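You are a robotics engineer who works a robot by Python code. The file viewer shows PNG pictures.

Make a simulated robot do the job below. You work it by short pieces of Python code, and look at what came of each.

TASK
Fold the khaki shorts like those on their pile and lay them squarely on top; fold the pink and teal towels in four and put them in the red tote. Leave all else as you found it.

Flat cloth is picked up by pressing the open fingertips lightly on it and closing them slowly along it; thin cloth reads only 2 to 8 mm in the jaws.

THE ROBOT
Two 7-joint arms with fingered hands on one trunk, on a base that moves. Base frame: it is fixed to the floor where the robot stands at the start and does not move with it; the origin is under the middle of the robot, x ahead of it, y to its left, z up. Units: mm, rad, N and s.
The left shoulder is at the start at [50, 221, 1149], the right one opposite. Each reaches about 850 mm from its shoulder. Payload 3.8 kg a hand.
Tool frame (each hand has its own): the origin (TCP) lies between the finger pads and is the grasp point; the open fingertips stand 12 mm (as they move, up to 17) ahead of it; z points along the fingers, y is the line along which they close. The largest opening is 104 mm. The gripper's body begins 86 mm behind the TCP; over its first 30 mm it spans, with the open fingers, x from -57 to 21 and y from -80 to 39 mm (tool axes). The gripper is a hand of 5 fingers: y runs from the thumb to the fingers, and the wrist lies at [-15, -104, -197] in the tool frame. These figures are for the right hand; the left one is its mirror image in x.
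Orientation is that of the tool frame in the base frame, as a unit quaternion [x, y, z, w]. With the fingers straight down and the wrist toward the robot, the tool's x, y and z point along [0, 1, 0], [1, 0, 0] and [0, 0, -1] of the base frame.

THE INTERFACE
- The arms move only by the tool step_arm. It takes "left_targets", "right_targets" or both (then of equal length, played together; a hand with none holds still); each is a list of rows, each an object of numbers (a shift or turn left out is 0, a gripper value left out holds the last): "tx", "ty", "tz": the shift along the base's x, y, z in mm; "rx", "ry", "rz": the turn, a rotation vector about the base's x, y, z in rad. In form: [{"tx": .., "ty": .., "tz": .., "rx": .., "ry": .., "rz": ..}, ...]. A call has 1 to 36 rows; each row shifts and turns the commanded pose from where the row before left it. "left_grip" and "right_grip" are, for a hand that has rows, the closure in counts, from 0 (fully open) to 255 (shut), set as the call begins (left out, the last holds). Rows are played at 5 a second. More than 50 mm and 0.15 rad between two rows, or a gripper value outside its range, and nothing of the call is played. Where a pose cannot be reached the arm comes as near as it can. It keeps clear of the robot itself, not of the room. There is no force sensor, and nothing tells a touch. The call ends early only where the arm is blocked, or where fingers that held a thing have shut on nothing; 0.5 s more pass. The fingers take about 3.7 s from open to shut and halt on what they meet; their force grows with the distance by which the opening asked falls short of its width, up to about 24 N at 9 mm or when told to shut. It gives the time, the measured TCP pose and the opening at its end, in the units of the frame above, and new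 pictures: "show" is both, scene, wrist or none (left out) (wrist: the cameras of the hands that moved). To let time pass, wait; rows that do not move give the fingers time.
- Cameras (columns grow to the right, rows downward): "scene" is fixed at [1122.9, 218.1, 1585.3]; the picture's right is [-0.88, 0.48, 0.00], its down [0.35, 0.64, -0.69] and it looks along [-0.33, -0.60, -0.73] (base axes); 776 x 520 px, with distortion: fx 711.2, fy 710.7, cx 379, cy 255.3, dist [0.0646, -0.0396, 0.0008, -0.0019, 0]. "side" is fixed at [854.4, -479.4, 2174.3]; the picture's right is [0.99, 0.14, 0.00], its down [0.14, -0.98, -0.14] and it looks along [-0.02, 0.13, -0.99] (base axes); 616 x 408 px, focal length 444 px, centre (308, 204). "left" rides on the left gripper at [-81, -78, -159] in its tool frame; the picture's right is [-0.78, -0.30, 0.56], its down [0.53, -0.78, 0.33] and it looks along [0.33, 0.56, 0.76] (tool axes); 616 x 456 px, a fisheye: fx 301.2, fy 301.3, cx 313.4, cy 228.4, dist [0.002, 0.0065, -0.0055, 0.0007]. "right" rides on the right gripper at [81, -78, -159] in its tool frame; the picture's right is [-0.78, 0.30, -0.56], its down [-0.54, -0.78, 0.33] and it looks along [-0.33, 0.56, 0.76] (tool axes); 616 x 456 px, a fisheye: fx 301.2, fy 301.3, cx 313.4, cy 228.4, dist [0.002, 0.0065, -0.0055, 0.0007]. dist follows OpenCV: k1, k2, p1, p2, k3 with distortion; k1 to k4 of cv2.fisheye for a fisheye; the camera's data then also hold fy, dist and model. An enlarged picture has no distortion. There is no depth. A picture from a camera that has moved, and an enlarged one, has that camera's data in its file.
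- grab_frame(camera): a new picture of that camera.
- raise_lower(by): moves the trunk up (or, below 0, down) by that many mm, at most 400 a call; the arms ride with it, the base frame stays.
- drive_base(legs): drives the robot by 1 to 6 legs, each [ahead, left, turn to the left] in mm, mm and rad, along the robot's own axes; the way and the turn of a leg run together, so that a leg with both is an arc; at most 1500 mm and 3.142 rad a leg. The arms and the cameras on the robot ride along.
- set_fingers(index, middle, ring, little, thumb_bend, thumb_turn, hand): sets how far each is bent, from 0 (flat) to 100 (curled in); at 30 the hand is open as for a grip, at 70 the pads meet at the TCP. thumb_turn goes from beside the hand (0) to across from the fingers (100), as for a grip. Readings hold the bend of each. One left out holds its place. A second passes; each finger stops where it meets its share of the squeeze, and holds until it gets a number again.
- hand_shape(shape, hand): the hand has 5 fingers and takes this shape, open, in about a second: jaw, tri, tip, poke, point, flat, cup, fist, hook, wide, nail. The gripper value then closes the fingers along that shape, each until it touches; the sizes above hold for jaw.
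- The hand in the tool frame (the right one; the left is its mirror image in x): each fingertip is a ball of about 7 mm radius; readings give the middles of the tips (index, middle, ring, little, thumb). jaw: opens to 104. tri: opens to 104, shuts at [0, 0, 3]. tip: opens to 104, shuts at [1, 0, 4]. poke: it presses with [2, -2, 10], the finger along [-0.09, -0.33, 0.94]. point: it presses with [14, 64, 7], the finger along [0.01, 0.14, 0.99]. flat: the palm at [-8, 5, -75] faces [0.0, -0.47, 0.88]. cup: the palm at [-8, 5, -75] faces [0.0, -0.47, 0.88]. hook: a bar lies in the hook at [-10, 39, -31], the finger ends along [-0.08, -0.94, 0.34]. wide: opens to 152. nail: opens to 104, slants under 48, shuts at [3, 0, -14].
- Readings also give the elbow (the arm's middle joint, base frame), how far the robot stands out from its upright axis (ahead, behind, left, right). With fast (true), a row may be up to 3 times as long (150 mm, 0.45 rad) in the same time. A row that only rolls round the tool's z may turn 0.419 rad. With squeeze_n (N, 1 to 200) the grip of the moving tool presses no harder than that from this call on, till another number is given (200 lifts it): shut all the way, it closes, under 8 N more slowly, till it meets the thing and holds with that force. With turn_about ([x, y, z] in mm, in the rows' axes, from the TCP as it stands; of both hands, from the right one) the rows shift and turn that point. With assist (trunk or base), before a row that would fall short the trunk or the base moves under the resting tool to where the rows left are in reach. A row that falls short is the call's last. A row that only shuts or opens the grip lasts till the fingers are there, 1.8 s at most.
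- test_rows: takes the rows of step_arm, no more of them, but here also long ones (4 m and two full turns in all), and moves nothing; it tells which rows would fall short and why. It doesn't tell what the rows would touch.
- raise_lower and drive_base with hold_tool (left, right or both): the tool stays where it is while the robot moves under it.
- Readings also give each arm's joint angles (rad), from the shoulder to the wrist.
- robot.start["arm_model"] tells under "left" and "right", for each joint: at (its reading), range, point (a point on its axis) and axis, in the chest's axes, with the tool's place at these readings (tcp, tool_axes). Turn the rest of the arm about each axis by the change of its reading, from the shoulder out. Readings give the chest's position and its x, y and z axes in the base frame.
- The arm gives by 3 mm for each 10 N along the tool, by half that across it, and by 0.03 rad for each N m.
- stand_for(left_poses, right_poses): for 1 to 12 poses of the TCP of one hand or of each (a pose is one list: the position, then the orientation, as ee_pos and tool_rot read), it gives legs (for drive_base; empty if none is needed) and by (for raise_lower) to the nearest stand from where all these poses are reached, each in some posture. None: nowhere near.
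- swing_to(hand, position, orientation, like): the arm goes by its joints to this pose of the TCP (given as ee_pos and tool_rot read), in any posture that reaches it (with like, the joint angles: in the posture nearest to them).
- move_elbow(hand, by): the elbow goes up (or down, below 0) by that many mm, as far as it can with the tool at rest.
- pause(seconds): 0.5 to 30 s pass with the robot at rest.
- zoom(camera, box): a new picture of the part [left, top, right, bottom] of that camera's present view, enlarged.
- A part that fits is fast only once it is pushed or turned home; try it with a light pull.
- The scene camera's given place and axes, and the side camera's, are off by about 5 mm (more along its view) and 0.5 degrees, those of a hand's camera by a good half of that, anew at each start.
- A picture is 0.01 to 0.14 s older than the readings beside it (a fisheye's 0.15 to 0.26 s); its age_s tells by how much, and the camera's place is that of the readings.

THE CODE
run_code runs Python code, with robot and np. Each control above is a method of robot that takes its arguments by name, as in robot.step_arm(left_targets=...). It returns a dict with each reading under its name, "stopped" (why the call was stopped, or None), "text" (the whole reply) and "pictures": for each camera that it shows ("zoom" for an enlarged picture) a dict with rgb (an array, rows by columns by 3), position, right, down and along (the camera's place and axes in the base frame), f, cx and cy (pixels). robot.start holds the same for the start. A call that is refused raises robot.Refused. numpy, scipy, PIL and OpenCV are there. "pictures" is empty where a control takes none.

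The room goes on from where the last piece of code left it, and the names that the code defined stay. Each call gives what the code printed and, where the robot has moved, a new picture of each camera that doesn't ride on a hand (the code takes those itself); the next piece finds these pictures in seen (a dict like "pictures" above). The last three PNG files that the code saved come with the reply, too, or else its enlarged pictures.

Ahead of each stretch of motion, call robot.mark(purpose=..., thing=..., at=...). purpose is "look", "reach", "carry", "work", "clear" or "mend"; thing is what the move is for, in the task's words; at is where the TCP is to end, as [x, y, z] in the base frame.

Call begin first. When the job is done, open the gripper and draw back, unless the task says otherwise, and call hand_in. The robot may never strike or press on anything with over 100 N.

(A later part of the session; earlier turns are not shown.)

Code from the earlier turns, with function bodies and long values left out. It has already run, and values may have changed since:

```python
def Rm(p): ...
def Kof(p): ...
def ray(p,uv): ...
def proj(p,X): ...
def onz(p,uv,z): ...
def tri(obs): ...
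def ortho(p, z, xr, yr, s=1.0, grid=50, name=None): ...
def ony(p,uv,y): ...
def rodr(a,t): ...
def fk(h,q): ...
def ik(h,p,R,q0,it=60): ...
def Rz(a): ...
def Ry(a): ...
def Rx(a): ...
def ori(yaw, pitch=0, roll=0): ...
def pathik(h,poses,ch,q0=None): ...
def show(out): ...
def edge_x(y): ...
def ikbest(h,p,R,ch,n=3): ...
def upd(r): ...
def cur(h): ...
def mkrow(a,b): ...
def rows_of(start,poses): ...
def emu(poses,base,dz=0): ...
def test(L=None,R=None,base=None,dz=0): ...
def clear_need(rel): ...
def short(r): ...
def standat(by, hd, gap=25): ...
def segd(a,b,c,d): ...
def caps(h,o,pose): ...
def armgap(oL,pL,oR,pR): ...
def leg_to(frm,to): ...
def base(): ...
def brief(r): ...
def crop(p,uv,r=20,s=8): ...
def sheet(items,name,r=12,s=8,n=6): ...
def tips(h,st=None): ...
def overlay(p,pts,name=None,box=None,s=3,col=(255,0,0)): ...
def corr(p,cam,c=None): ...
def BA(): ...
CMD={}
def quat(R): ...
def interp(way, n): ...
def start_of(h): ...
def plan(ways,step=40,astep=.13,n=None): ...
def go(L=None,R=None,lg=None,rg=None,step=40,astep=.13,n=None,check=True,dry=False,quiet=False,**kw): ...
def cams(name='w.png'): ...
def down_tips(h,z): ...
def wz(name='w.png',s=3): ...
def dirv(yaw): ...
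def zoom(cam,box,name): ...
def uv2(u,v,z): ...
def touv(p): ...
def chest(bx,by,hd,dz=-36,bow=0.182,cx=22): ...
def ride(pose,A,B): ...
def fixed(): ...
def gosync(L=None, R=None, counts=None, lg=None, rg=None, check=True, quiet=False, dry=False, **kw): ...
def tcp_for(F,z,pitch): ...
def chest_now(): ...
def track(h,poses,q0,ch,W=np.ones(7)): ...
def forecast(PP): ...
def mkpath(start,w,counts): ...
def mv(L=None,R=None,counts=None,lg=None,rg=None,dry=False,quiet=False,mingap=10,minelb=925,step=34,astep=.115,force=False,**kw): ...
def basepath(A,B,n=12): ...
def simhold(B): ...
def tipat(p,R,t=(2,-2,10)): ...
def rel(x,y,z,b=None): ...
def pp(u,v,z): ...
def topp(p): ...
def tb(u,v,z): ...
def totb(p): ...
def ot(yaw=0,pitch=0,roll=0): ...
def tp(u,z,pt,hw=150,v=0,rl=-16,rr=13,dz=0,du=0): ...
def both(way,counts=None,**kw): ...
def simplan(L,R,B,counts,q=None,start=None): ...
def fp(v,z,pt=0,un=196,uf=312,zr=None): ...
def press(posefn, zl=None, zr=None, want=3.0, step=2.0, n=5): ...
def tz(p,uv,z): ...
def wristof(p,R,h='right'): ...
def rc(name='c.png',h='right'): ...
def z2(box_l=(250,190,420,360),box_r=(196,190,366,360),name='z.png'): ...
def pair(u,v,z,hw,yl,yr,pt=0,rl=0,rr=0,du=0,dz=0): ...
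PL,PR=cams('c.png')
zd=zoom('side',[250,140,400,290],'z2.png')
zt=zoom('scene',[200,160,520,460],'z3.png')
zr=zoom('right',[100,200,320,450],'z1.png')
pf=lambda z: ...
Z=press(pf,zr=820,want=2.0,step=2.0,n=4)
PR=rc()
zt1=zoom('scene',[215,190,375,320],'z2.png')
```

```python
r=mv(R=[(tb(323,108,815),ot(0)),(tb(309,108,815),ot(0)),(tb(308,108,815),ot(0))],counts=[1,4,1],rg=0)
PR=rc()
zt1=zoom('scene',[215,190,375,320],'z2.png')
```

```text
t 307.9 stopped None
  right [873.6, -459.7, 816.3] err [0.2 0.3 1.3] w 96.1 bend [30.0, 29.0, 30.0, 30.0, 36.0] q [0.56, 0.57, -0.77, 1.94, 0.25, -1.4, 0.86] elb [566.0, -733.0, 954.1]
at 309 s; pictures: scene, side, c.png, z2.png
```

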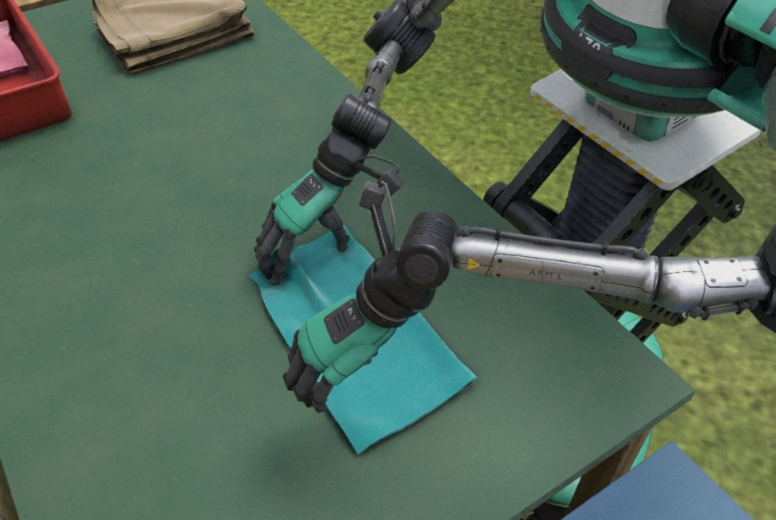

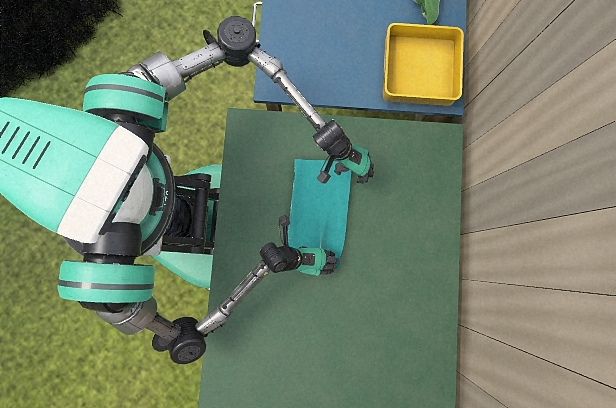

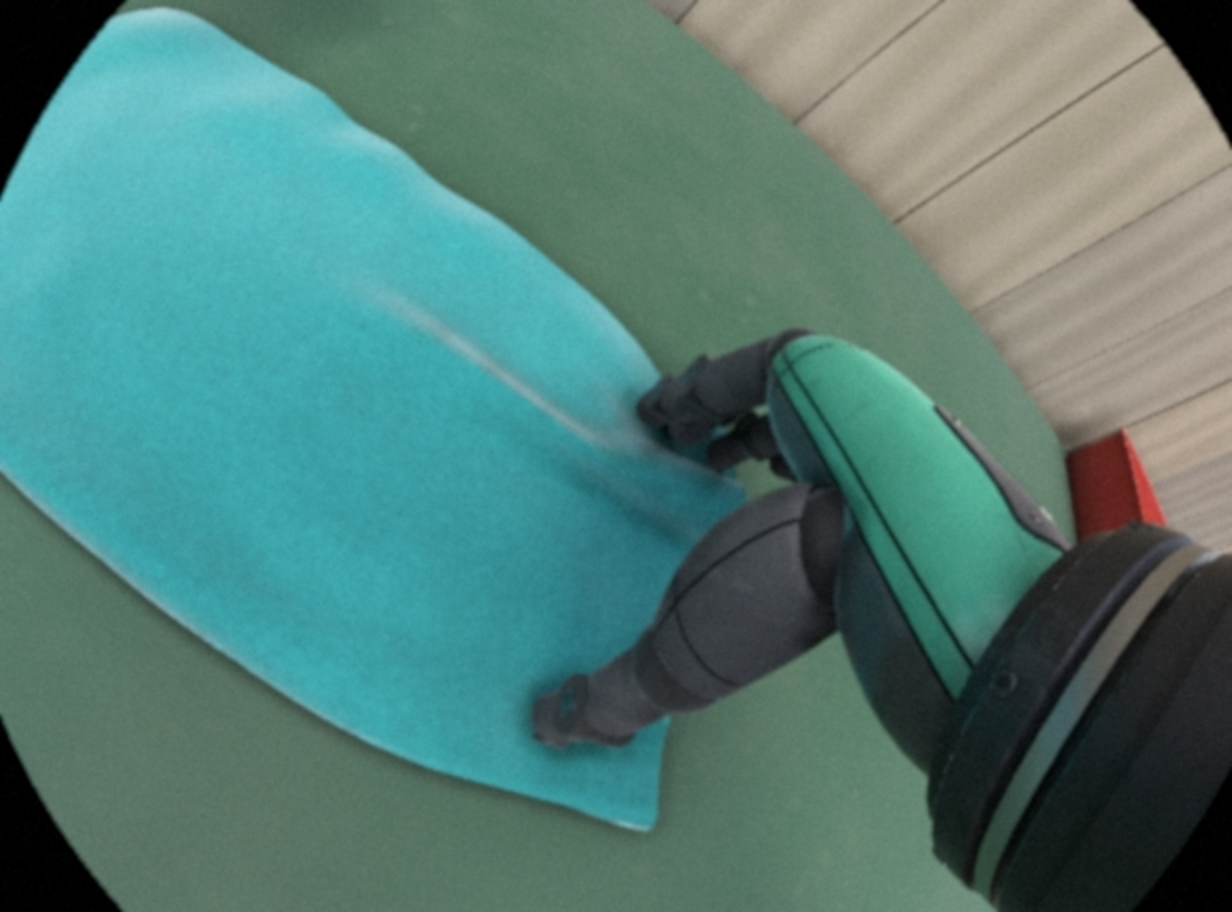

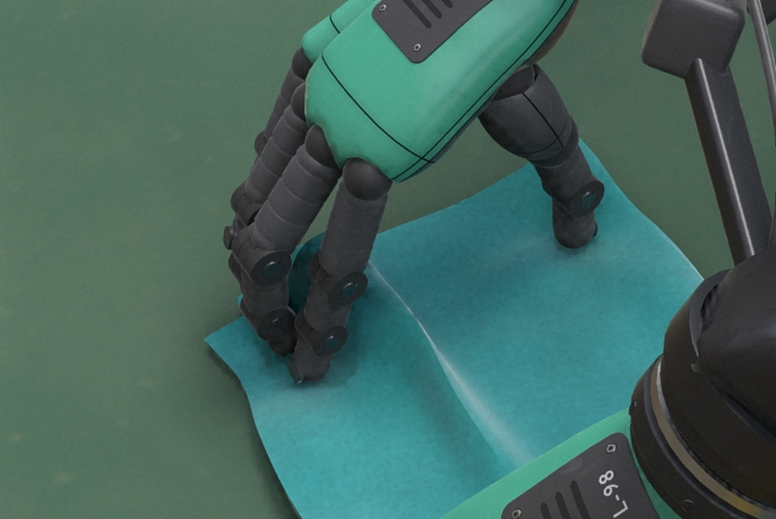

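```python
zl=zoom('left',[470,70,616,260],'z1.png')
zr=zoom('right',[250,180,400,330],'z2.png')
zt1=zoom('scene',[235,225,325,300],'z3.png')
```

```text
at 311 s; pictures: z1.png, z2.png, z3.png
```

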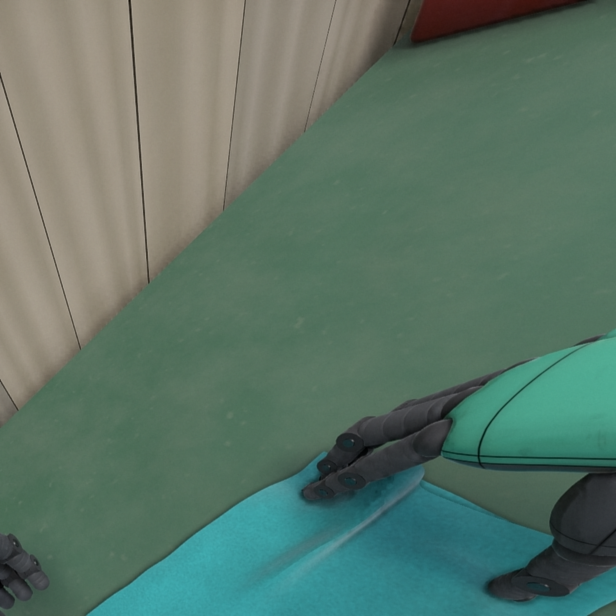

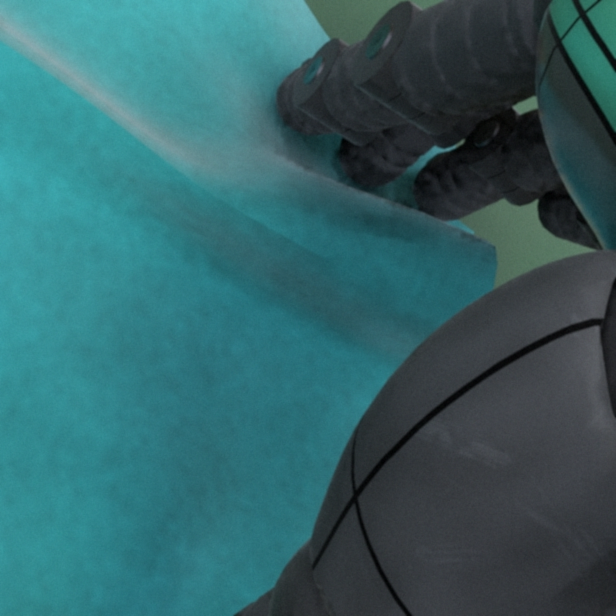

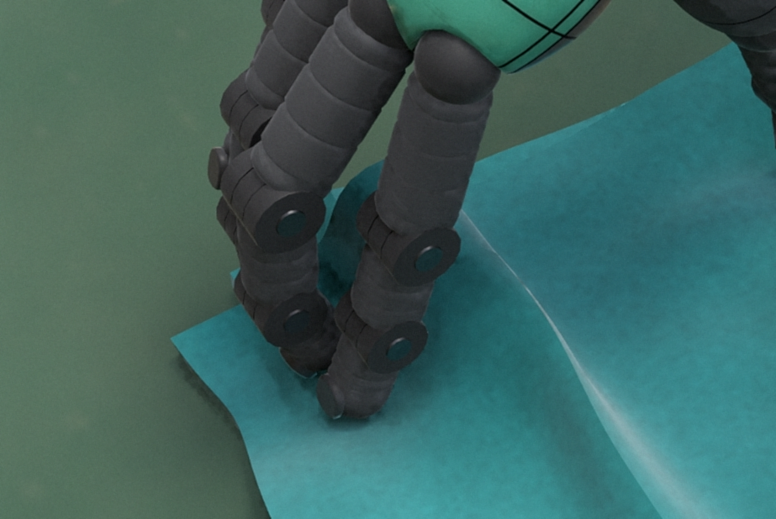

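```python
r=mv(R=[(tb(309,108,828),ot(0)),(tb(329,104,829),ot(0)),(tb(329,104,817),ot(0))],counts=[1,4,3],rg=100)
pf=lambda z:{'right':(tb(329,104,z['right']),ot(0))}
if cur('right')[0][2]-817<1.2: r=mv(R=[pf({'right':815.8})['right']],counts=[1])
z0=CMD['right'][0][2]
r=mv(R=[(tb(306,104,z0-1),ot(0)),(tb(305,104,z0-1.5),ot(0))],counts=[7,1],rg=10)
PR=rc()
zt1=zoom('scene',[215,190,375,320],'z2.png')
```

```text
t 315.2 stopped None
  right [895.5, -461.7, 818.6] err [0.9 0.8 1.6] w 64.2 bend [46.0, 46.0, 45.0, 45.0, 45.0] q [0.6, 0.54, -0.76, 1.87, 0.27, -1.38, 0.82] elb [576.9, -725.0, 955.9]
t 317.2 stopped None
  right [872.7, -463.4, 817.9] err [2.  0.8 2.4] w 97.3 bend [35.0, 33.0, 37.0, 39.0, 32.0] q [0.56, 0.59, -0.77, 1.96, 0.26, -1.39, 0.86] elb [564.9, -737.9, 956.0]
at 317 s; pictures: scene, side, c.png, z2.png
```

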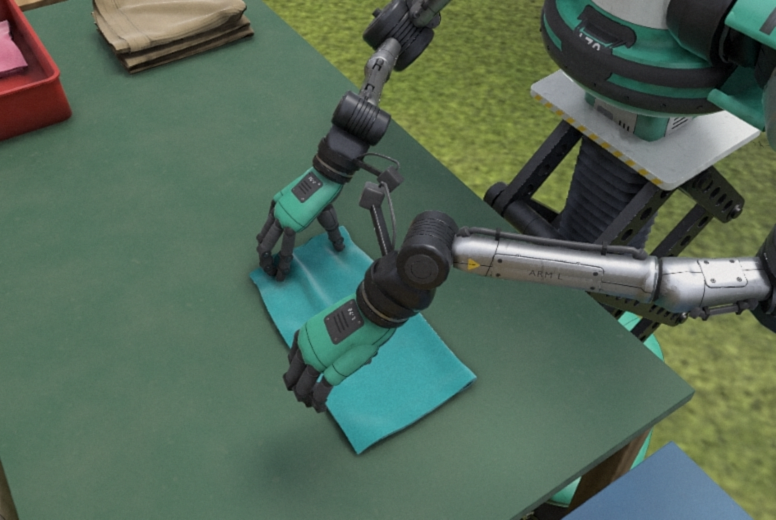

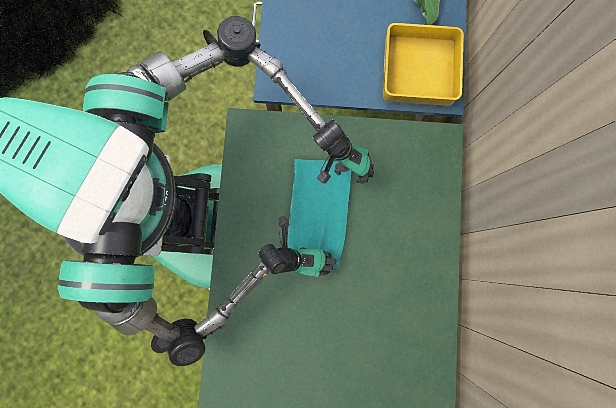

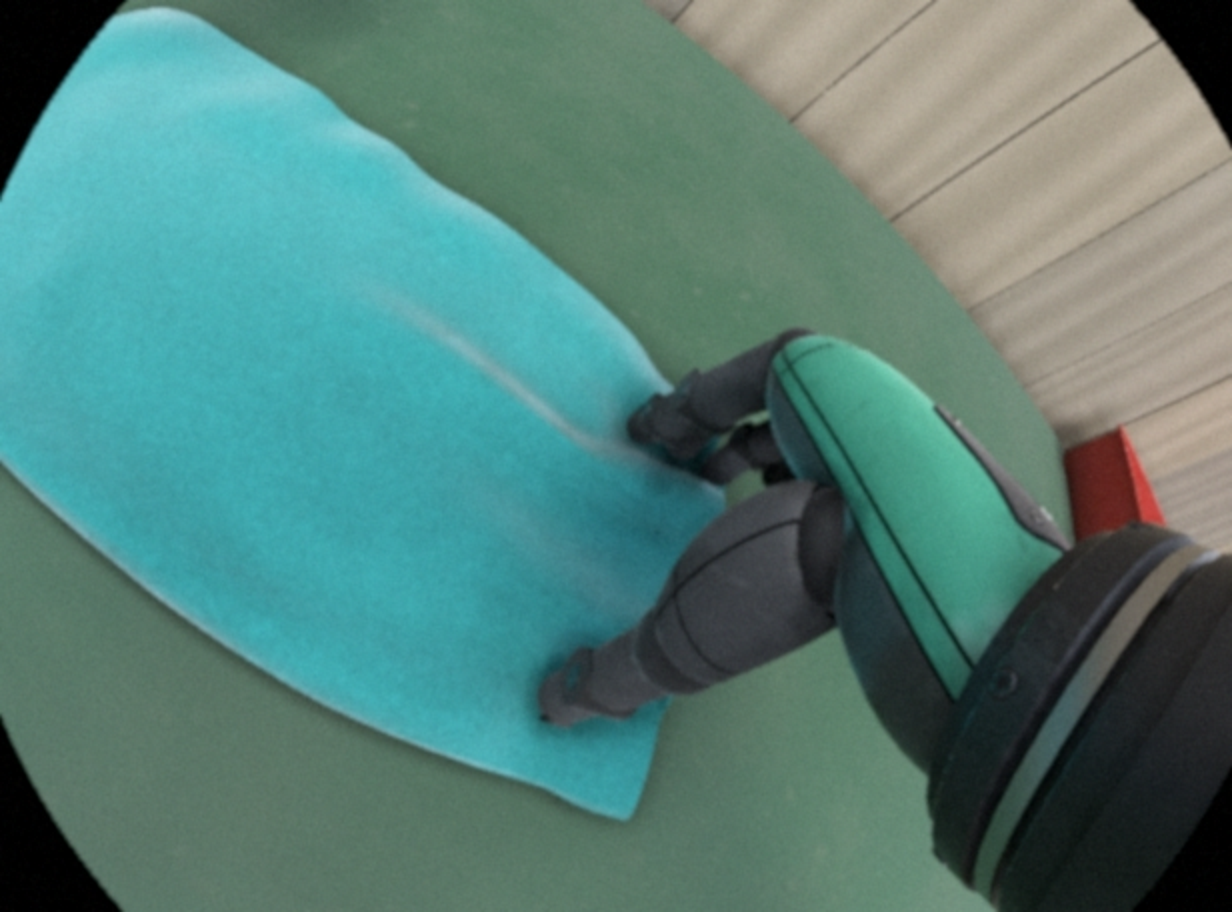

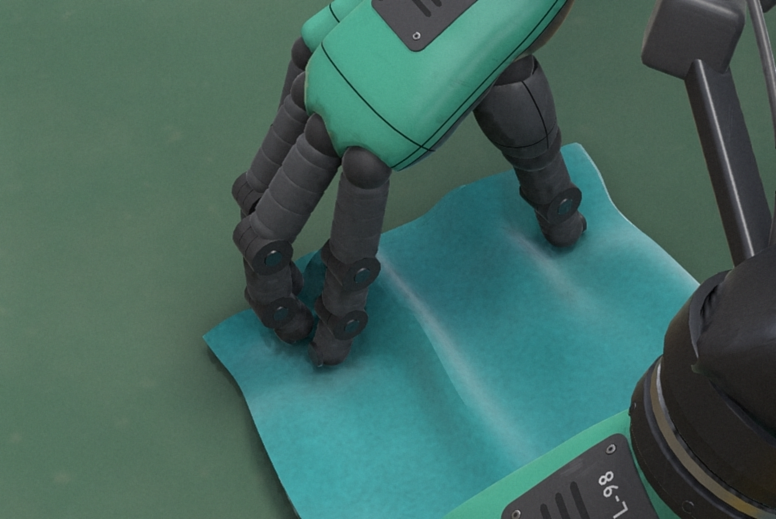

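```python
robot.mark(purpose='reach',thing='teal towel',at=[float(x) for x in tb(372,236,818)])
F=fp(236,850,0,256,372)
L=[(tb(380,352,905),ot(-18,-5,-5)),(tb(285,320,885),ot(-62,0,0)),F[0]]
R=[(tb(306,104,845),ot(2)),(tb(355,160,872),ot(52)),F[1]]
_=mv(L=L+[fp(236,815,0,256,372)[0]],R=R+[fp(236,815,0,256,372)[1]],counts=[2,8,7,2],dry=True)
r=mv(L=L,R=R,counts=[2,8,7],lg=108,rg=108)
PL,PR=cams('c.png')
zd=zoom('side',[250,140,400,290],'z2.png')
zt=zoom('scene',[200,160,520,460],'z3.png')
```

```text
PLAN [2, 8, 7, 2] every row is in reach gap 23 elbow over table {'left': 1078, 'right': 960} {'left_targets': (20, 0.1), 'right_targets': (21, 0.11)}
   left [ 1.27  0.67 -1.52  1.66  1.65 -0.88 -0.74] [ 608.   13. 1078.]
   right [ 1.06  0.17 -0.89  0.97  1.33 -1.27 -1.08] [ 675. -612. 1022.]
t 318.3 stopped stopped in row 4 (right hand): the held thing left the tool; the commanded pose is now the measured one
  left [908.2, -214.5, 903.7] err [ 96.  121.6  53.7] w 57.6 bend [47.0, 47.0, 47.0, 47.0, 49.0] q [1.42, 0.88, -1.45, 1.73, 1.24, -0.94, 0.45] elb [579.9, 58.9, 1126.2]
  right [877.9, -459.1, 854.9] err [ -50.  -131.4    4.9] w 67.5 bend [42.0, 45.0, 46.0, 47.0, 45.0] q [0.63, 0.63, -0.73, 1.98, 0.46, -1.36, 0.63] elb [578.9, -749.0, 971.9]
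Traceback (most recent call last):
  File "code151", line 7, in <module>
    r=mv(L=L,R=R,counts=[2,8,7],lg=108,rg=108)
  File "code38", line 44, in mv
    if r['stopped'] and not force: raise RuntimeError(r['stopped'])
                                   ^^^^^^^^^^^^^^^^^^^^^^^^^^^^^^^^
RuntimeError: stopped in row 4 (right hand): the held thing left the tool; the commanded pose is now the measured one
at 318 s; pictures: scene, side
```

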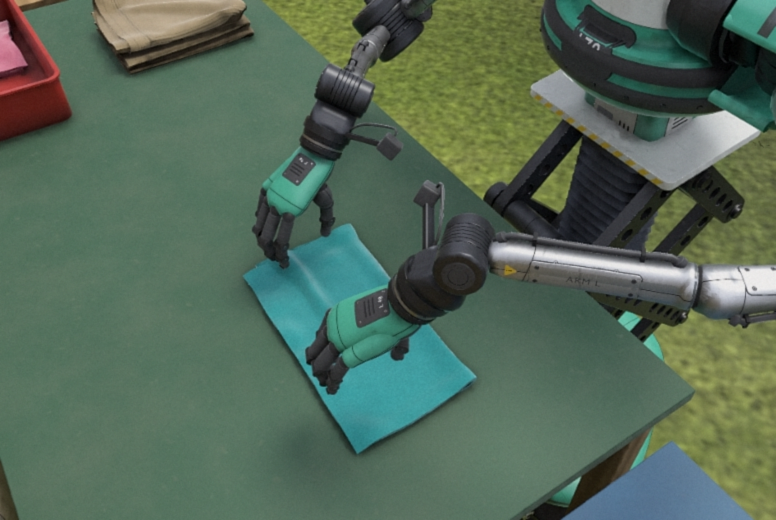

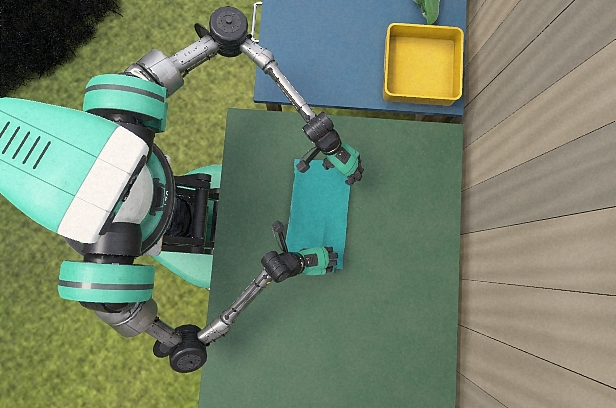

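```python
CMD.clear()
zt1=zoom('scene',[225,205,385,320],'z2.png')
zl=zoom('left',[440,60,616,300],'z1.png')
PR=rc()
zd=zoom('side',[250,140,400,290],'z3.png')
```

```text
at 319 s; pictures: z1.png, c.png, z3.png
```

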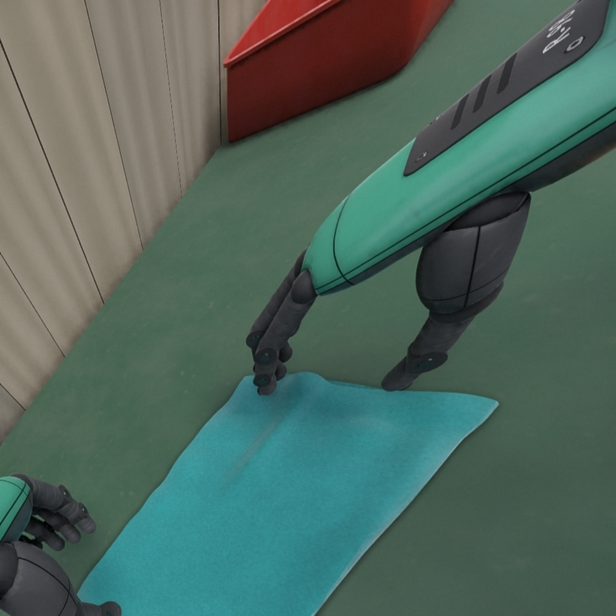

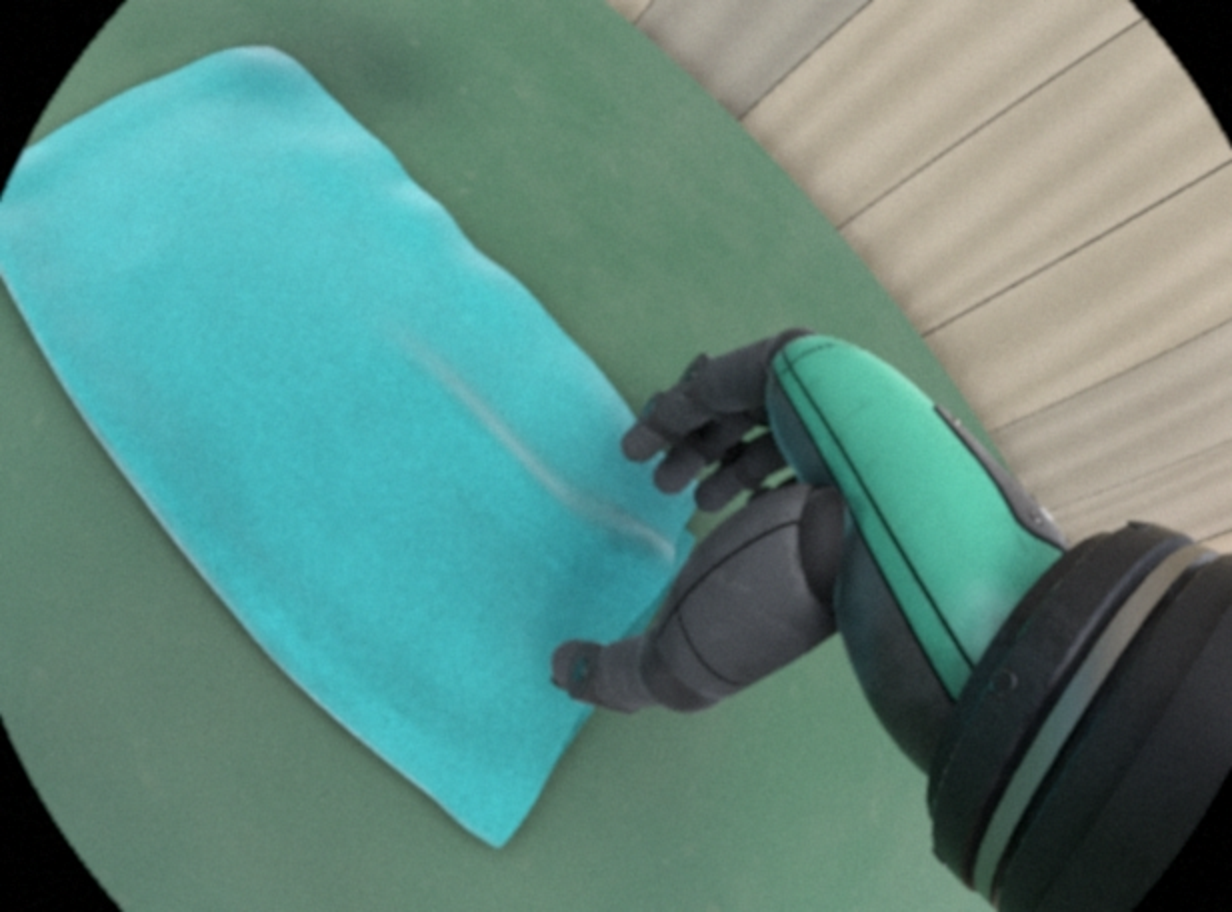

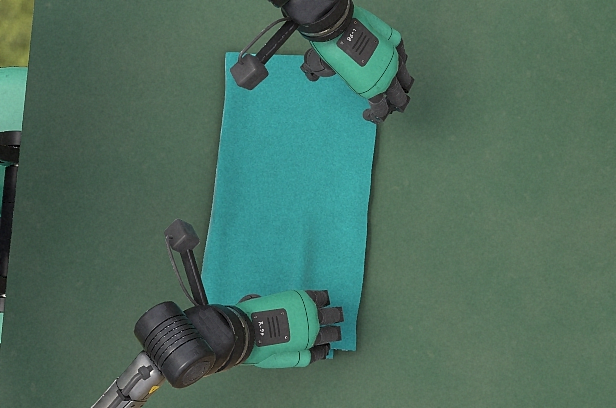

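```python
print([tz(zd,uv,813) for uv in[(355,350),(333,357),(217,190),(371,190)]],tz(PR,(250,424),820))
F=fp(234,850,0,256,372)
L=[(tb(285,315,885),ot(-62,0,0)),F[0]]
R=[(tb(355,162,868),ot(52)),F[1]]
r=mv(L=L,R=R,counts=[6,7],lg=108,rg=108)
PL,PR=cams('c.png')
zd=zoom('side',[250,140,400,290],'z2.png')
zt=zoom('scene',[200,160,520,460],'z3.png')
```

```text
[array([399.,  74.]), array([374.,  65.]), array([231., 244.]), array([406., 256.])] [217.  74.]
t 321.6 stopped None
  left [812.9, -337.6, 850.1] err [0.5 0.5 0.1] w 57.6 bend [47.0, 47.0, 47.0, 47.0, 49.0] q [1.3, 0.68, -1.47, 1.72, 1.65, -0.94, -0.69] elb [609.0, 17.0, 1087.9]
  right [928.3, -329.6, 850.0] err [0.2 0.1 0. ] w 60.4 bend [47.0, 47.0, 47.0, 47.0, 46.0] q [1.09, 0.19, -0.87, 1.04, 1.33, -1.34, -1.01] elb [680.0, -618.0, 1030.0]
at 322 s; pictures: scene, side, c.png, z2.png, z3.png
```

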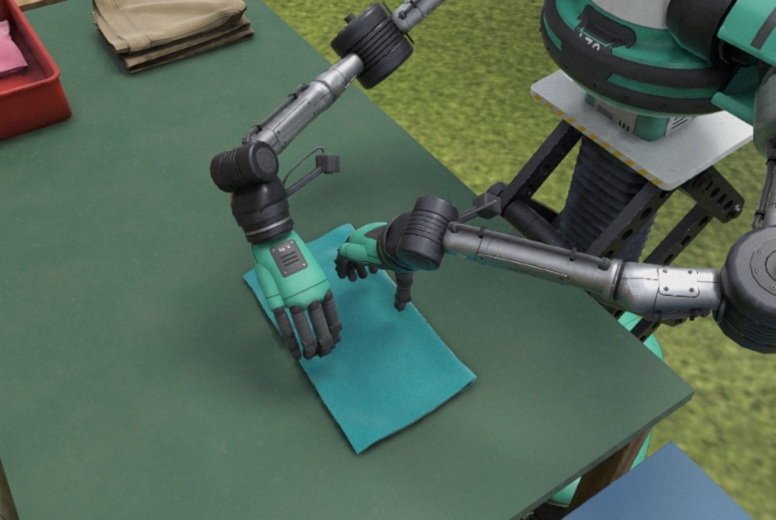

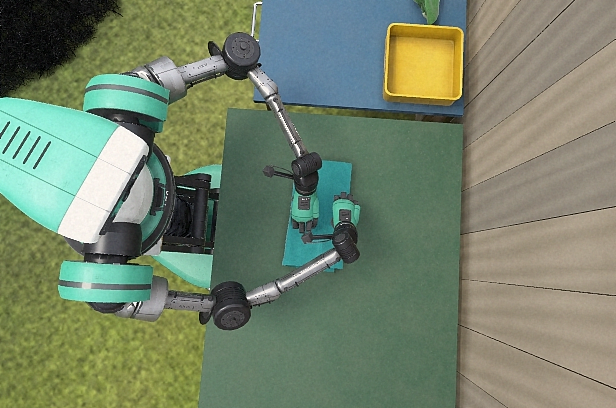

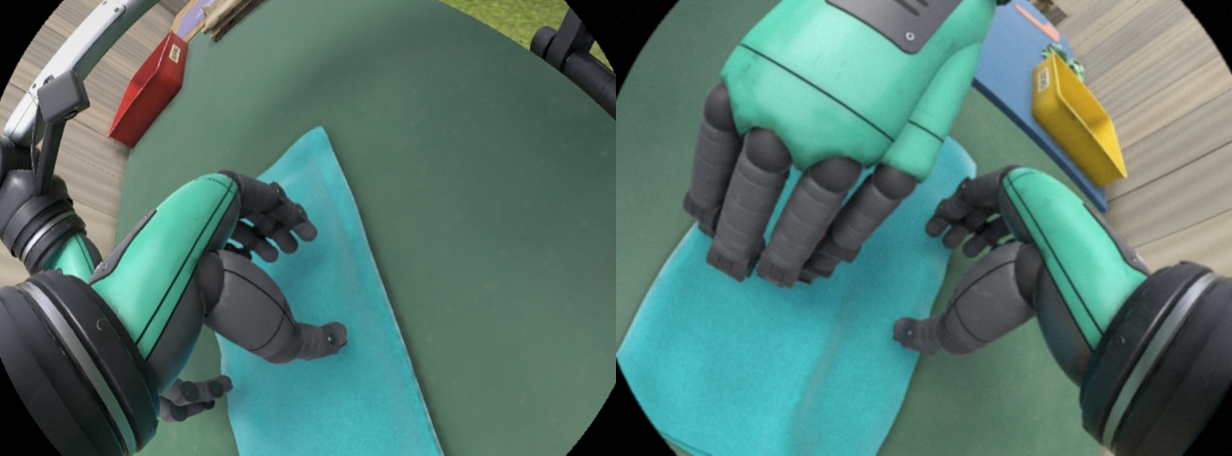

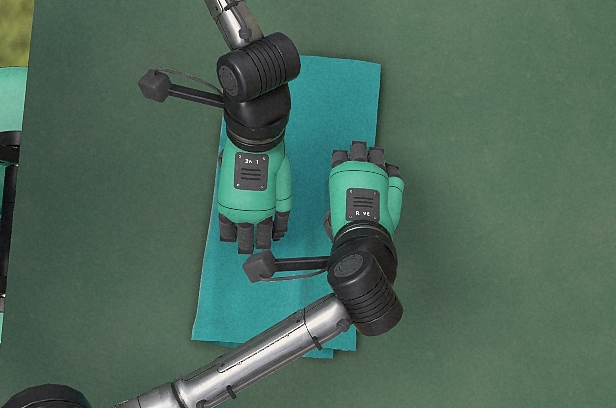

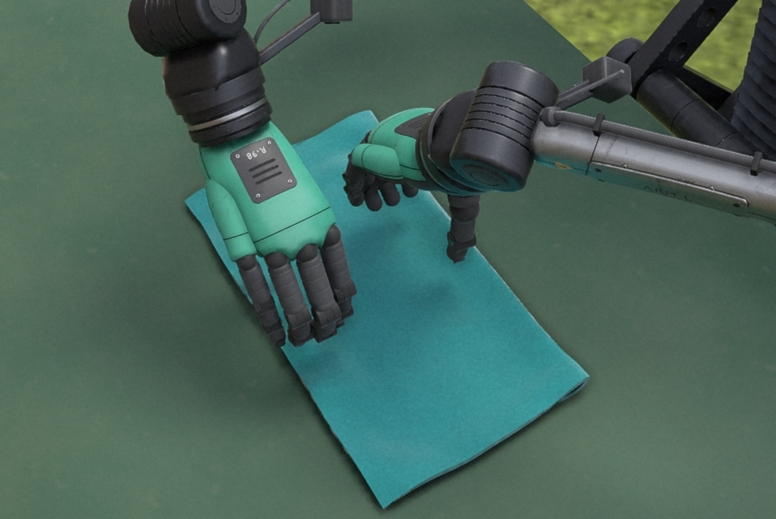

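```python
def pf(z):
    a=fp(235,z.get('left',0),0,254,369,zr=z.get('right',0));return {'left':a[0],'right':a[1]}
P_=pf({'left':817,'right':817})
r=mv(L=[P_['left']],R=[P_['right']],counts=[3])
Z=press(pf,zl=817,zr=817,want=4.0,step=2.0,n=4);print(Z)
P_=pf(Z)
r=mv(L=[P_['left'],P_['left']],R=[P_['right'],P_['right']],counts=[1,11],lg=255,rg=255)
a,b=z2((230,170,440,380),(176,170,386,380))
zt=zoom('scene',[200,160,520,460],'z3.png')
```

```text
t 322.7 stopped None
  left [810.8, -337.3, 819.4] err [ 0.5 -0.1  2.4] w 57.6 bend [47.0, 47.0, 47.0, 47.0, 49.0] q [1.26, 0.67, -1.5, 1.67, 1.64, -0.88, -0.74] elb [607.1, 13.1, 1078.0]
  right [925.2, -328.0, 820.3] err [0.2 0.9 3.3] w 60.6 bend [48.0, 47.0, 47.0, 47.0, 46.0] q [1.05, 0.18, -0.88, 1.0, 1.31, -1.28, -1.06] elb [674.2, -613.1, 1021.1]
{'left': np.float64(815.4), 'right': np.float64(816.3)}
t 325.6 stopped None
  left [810.4, -338.7, 820.0] err [ 0.1 -1.5  4.6] w 4.6 bend [69.0, 70.0, 71.0, 72.0, 66.0] q [1.26, 0.67, -1.5, 1.67, 1.64, -0.88, -0.74] elb [608.1, 12.1, 1078.1]
  right [923.9, -326.5, 821.0] err [-1.1  2.4  4.7] w 0.4 bend [70.0, 70.0, 71.0, 72.0, 63.0] q [1.05, 0.18, -0.88, 1.0, 1.32, -1.28, -1.06] elb [674.1, -613.2, 1019.9]
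at 326 s; pictures: scene, side, z.png, z3.png
```

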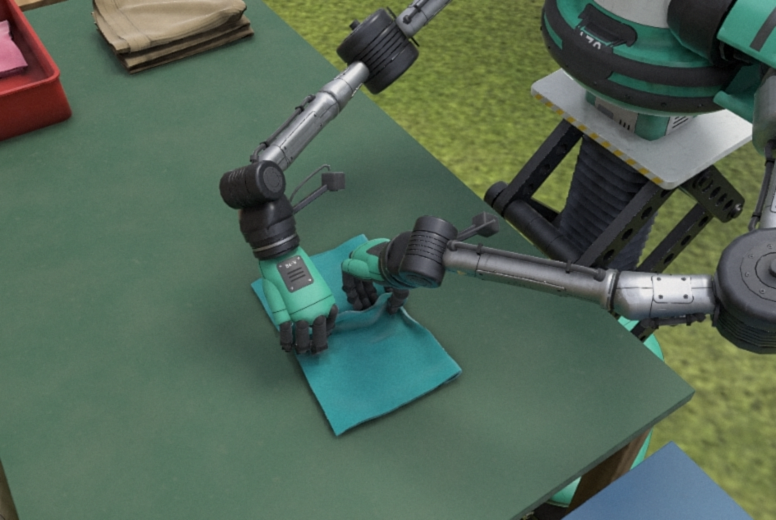

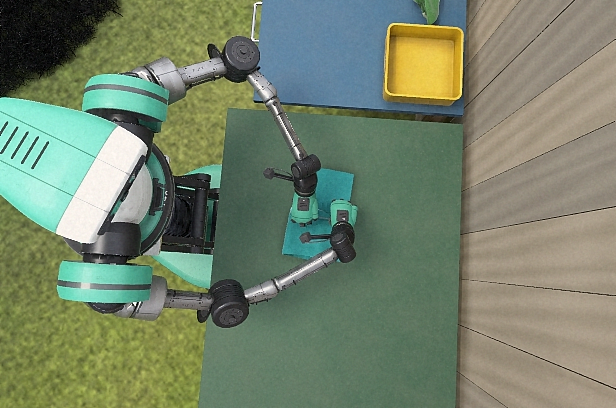

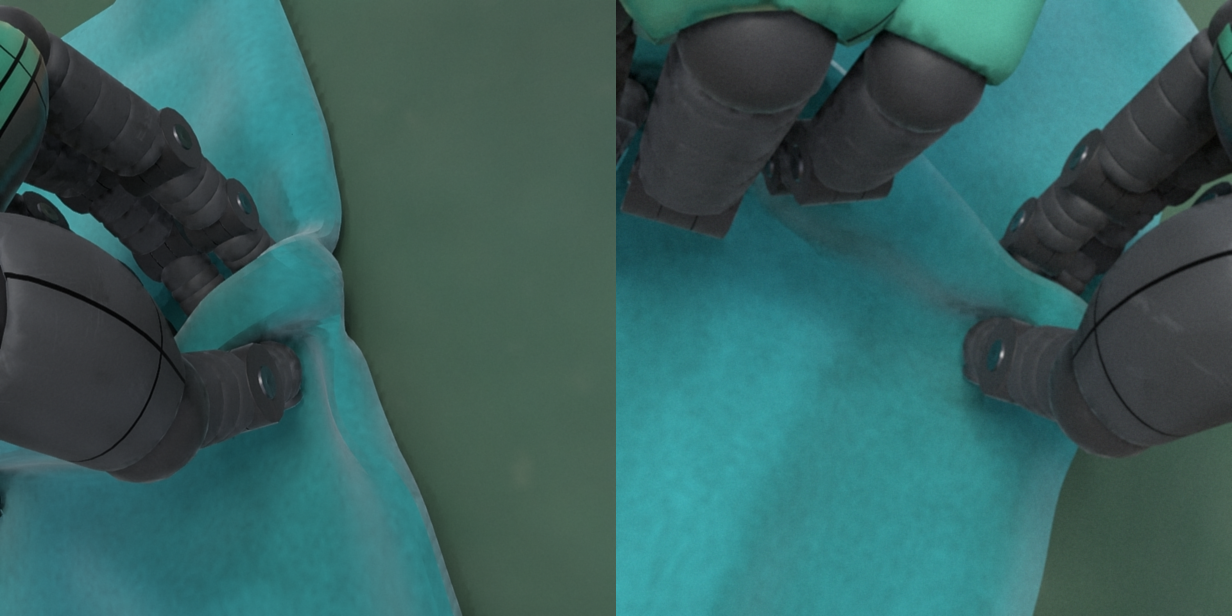

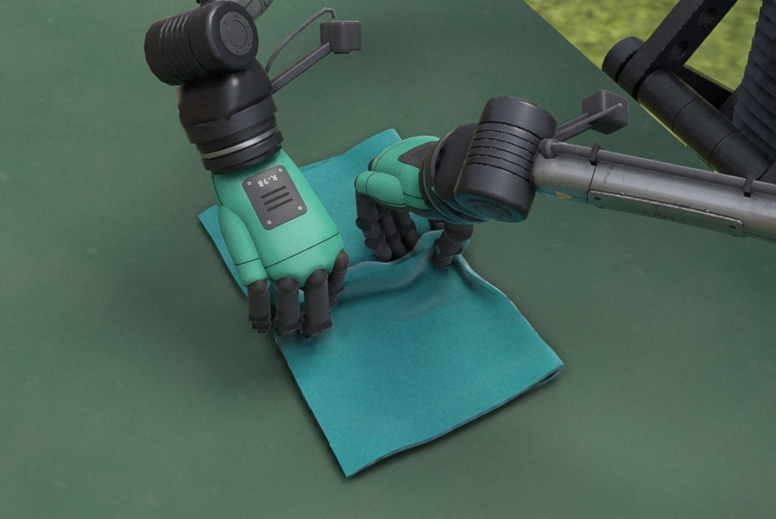

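```python
robot.mark(purpose='work',thing='teal towel',at=[float(x) for x in tb(369,75,832)])
way=[fp(235,860,0,253,370),fp(238,950,6,252,371),fp(245,995,22,252,371)]
_=both(way+[fp(215,956,26,252,371),fp(165,940,26,252,371),fp(115,888,26,252,371),fp(80,832,24,252,371)],[3,4,3,3,3,3,3],dry=True)
r=both(way,[3,4,3])
PL,PR=cams('c.png')
zd=zoom('side',[260,160,380,260],'z2.png')
zt=zoom('scene',[220,160,480,400],'z3.png')
```

```text
PLAN [3, 4, 3, 3, 3, 3, 3] every row is in reach gap 22 elbow over table {'left': 1082, 'right': 1001} {'left_targets': (26, 0.09), 'right_targets': (26, 0.09)}
   left [ 1.47 -0.08 -1.67  1.13  1.5  -1.19 -0.37] [ 676. -193. 1113.]
   right [ 0.88  0.43 -0.5   0.91  1.7  -1.48 -1.55] [ 640. -695. 1001.]
t 328.6 stopped None
  left [808.8, -328.1, 995.7] err [ 1.2 -0.7  0.7] w 0.0 bend [69.0, 69.0, 72.0, 72.0, 68.0] q [1.7, 0.52, -1.48, 1.7, 1.7, -1.43, -0.39] elb [652.0, -24.0, 1184.1]
  right [925.6, -318.6, 994.7] err [-0.7  0.2 -0.3] w 0.0 bend [67.0, 68.0, 72.0, 72.0, 66.0] q [1.09, 0.26, -0.63, 1.24, 1.57, -1.38, -0.97] elb [681.1, -641.8, 1036.0]
at 329 s; pictures: scene, side, c.png, z2.png, z3.png
```

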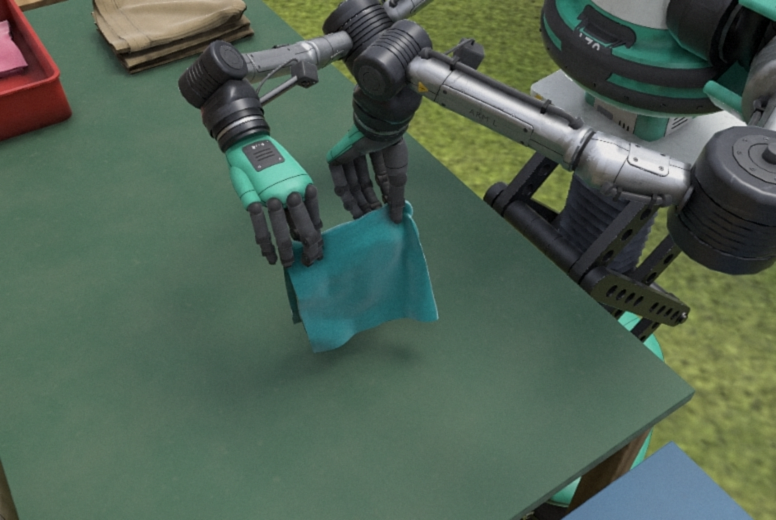

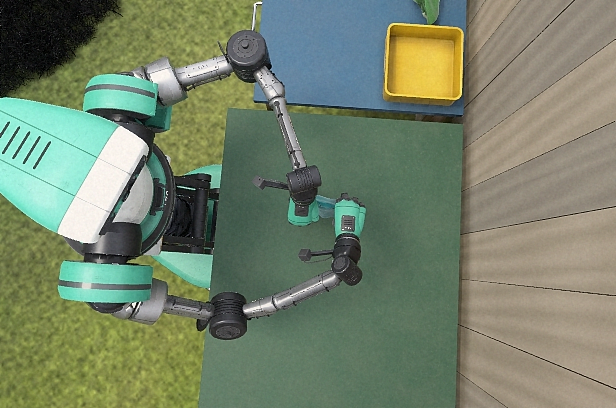

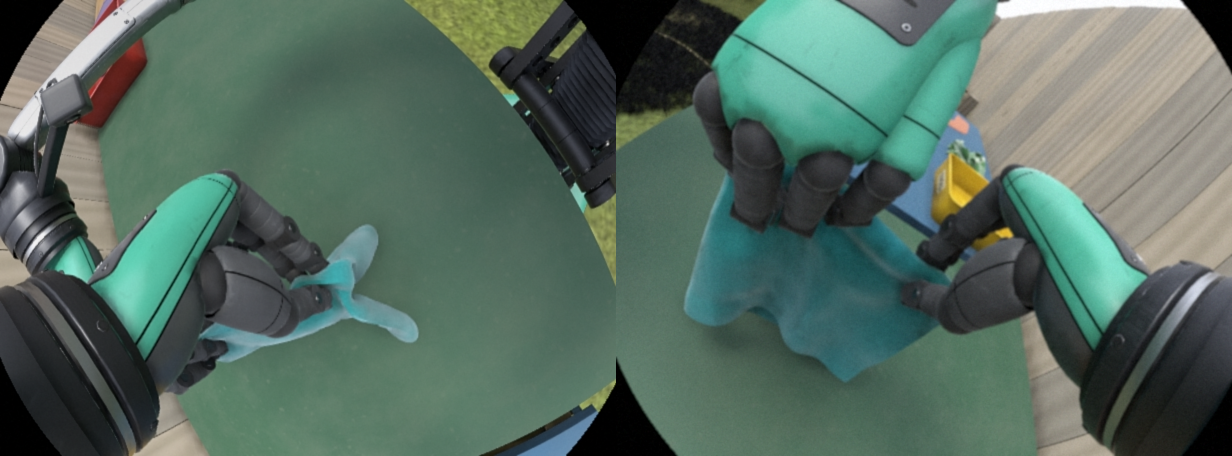

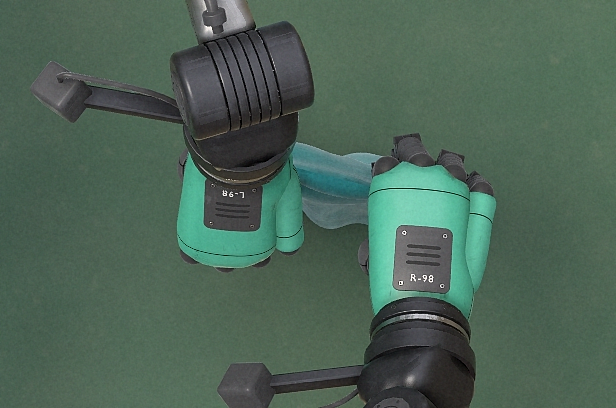

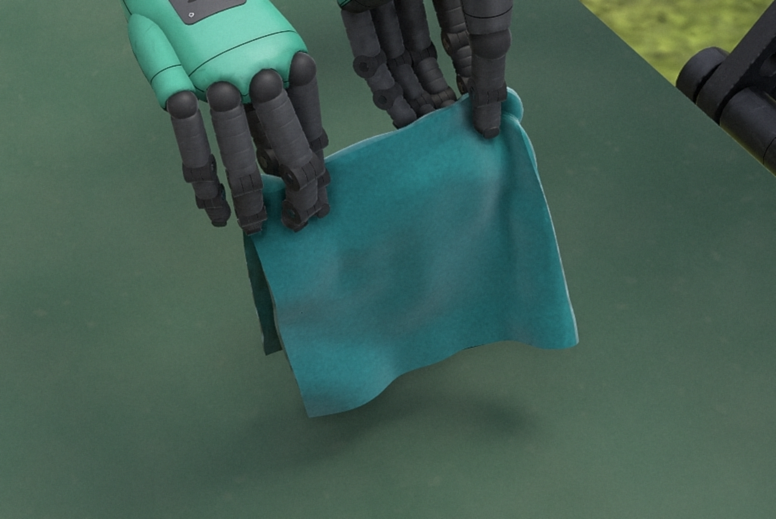

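```python
for nm,obs in [('near left-half',[(zt,(577,345)),(PL,(414,340))]),('near right-half',[(PL,(373,226)),(PR,(687-616,315))]),('far right-half',[(zt,(266,354)),(PR,(845-616,381))])]:
    q=tri(obs);print(nm,q,totb(q[0]))
print([tz(zt,(309,417),z) for z in(830,845,860)])
```

```text
near left-half (array([ 793.5, -235.8,  880.6]), [array([0.6, 0. ]), array([-0.3, -0.1])]) [244.5 337.4]
near right-half (array([ 788.3, -364.5,  830.1]), [array([ 0.5, -1.3]), array([ 1.6, -0.1])]) [230.1 209.4]
far right-half (array([ 946.3, -342.2,  848.3]), [array([ 0., -0.]), array([0., 0.])]) [389.3 220.2]
[array([385., 263.]), array([389., 273.]), array([394., 282.])]
at 329 s; pictures: none, as the robot has not moved
```

```python
way=[fp(232,974,27,252,371),fp(168,961,28,252,371),fp(130,940,28,252,371)]
_=both(way+[fp(80,888,26,252,371),fp(42,832,24,252,371),fp(15,860,22,252,371)],[2,4,3,3,3,2],dry=True)
r=both(way,[2,4,3])
PL,PR=cams('c.png')
zt=zoom('scene',[180,140,440,380],'z3.png')
```

```text
PLAN [2, 4, 3, 3, 3, 2] every row is in reach gap 26 elbow over table {'left': 1113, 'right': 1004} {'left_targets': (26, 0.04), 'right_targets': (26, 0.04)}
   left [ 1.49 -0.29 -1.63  0.88  1.54 -1.21 -0.41] [ 667. -254. 1124.]
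   right [ 0.92  0.53 -0.47  0.92  1.72 -1.58 -1.54] [ 641. -724. 1017.]
t 334.1 stopped None
  left [816.8, -442.6, 941.0] err [ 0.9 -0.5  1. ] w 0.0 bend [69.0, 69.0, 72.0, 72.0, 68.0] q [1.66, 0.08, -1.57, 1.36, 1.59, -1.41, -0.3] elb [685.9, -145.8, 1169.1]
  right [933.3, -432.6, 939.9] err [-1.3  0.9 -0.1] w 0.0 bend [67.0, 68.0, 72.0, 72.0, 66.0] q [0.92, 0.43, -0.46, 1.19, 1.73, -1.48, -1.25] elb [647.9, -694.8, 1008.1]
at 334 s; pictures: scene, side, c.png, z3.png
```

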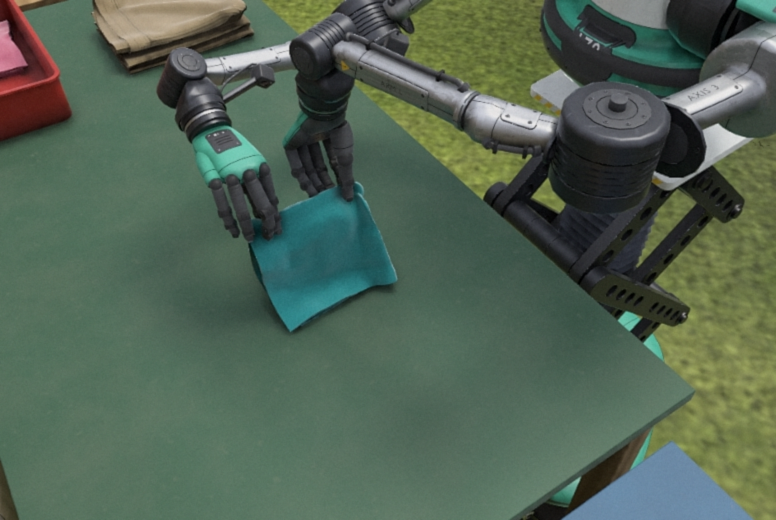

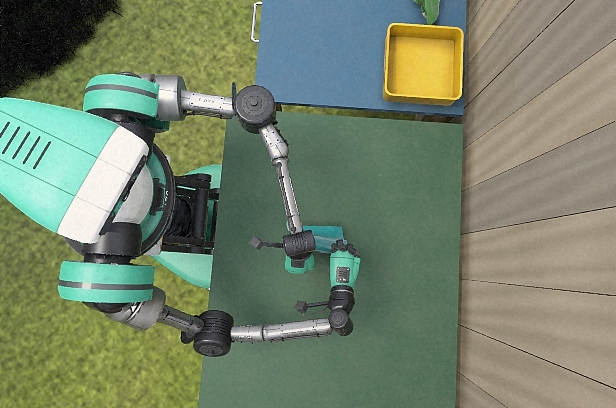

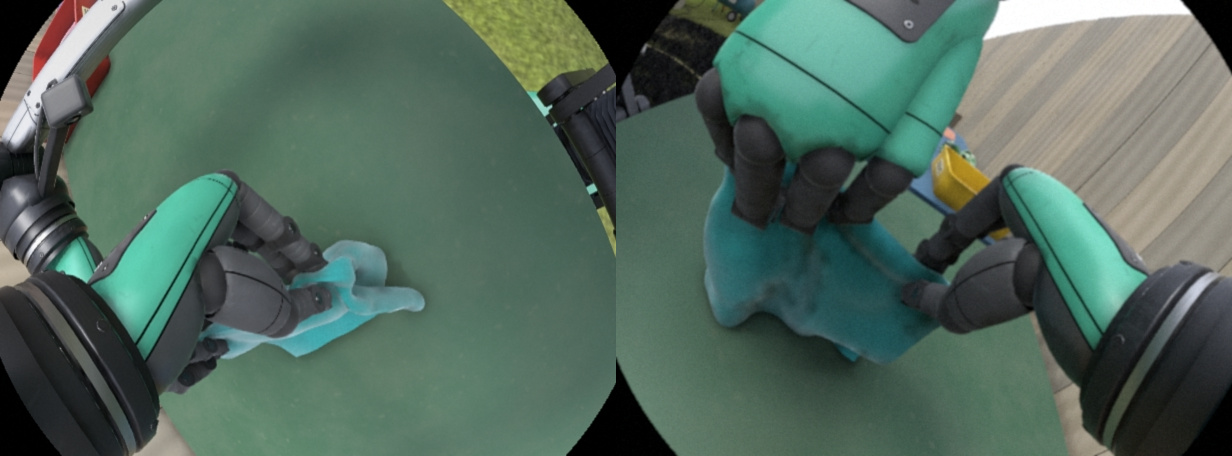

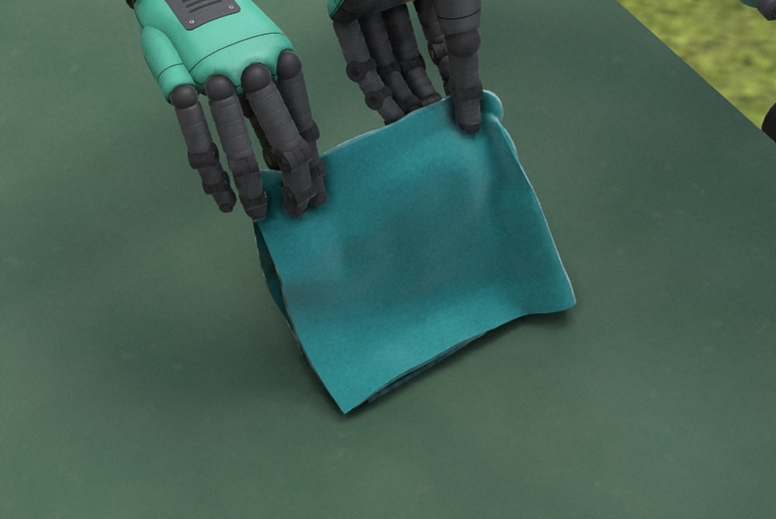

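```python
a,b=z2((290,200,450,360),(60,200,300,400))
zt=zoom('scene',[240,240,420,350],'z3.png')
```

```text
at 334 s; pictures: z.png, z3.png
```

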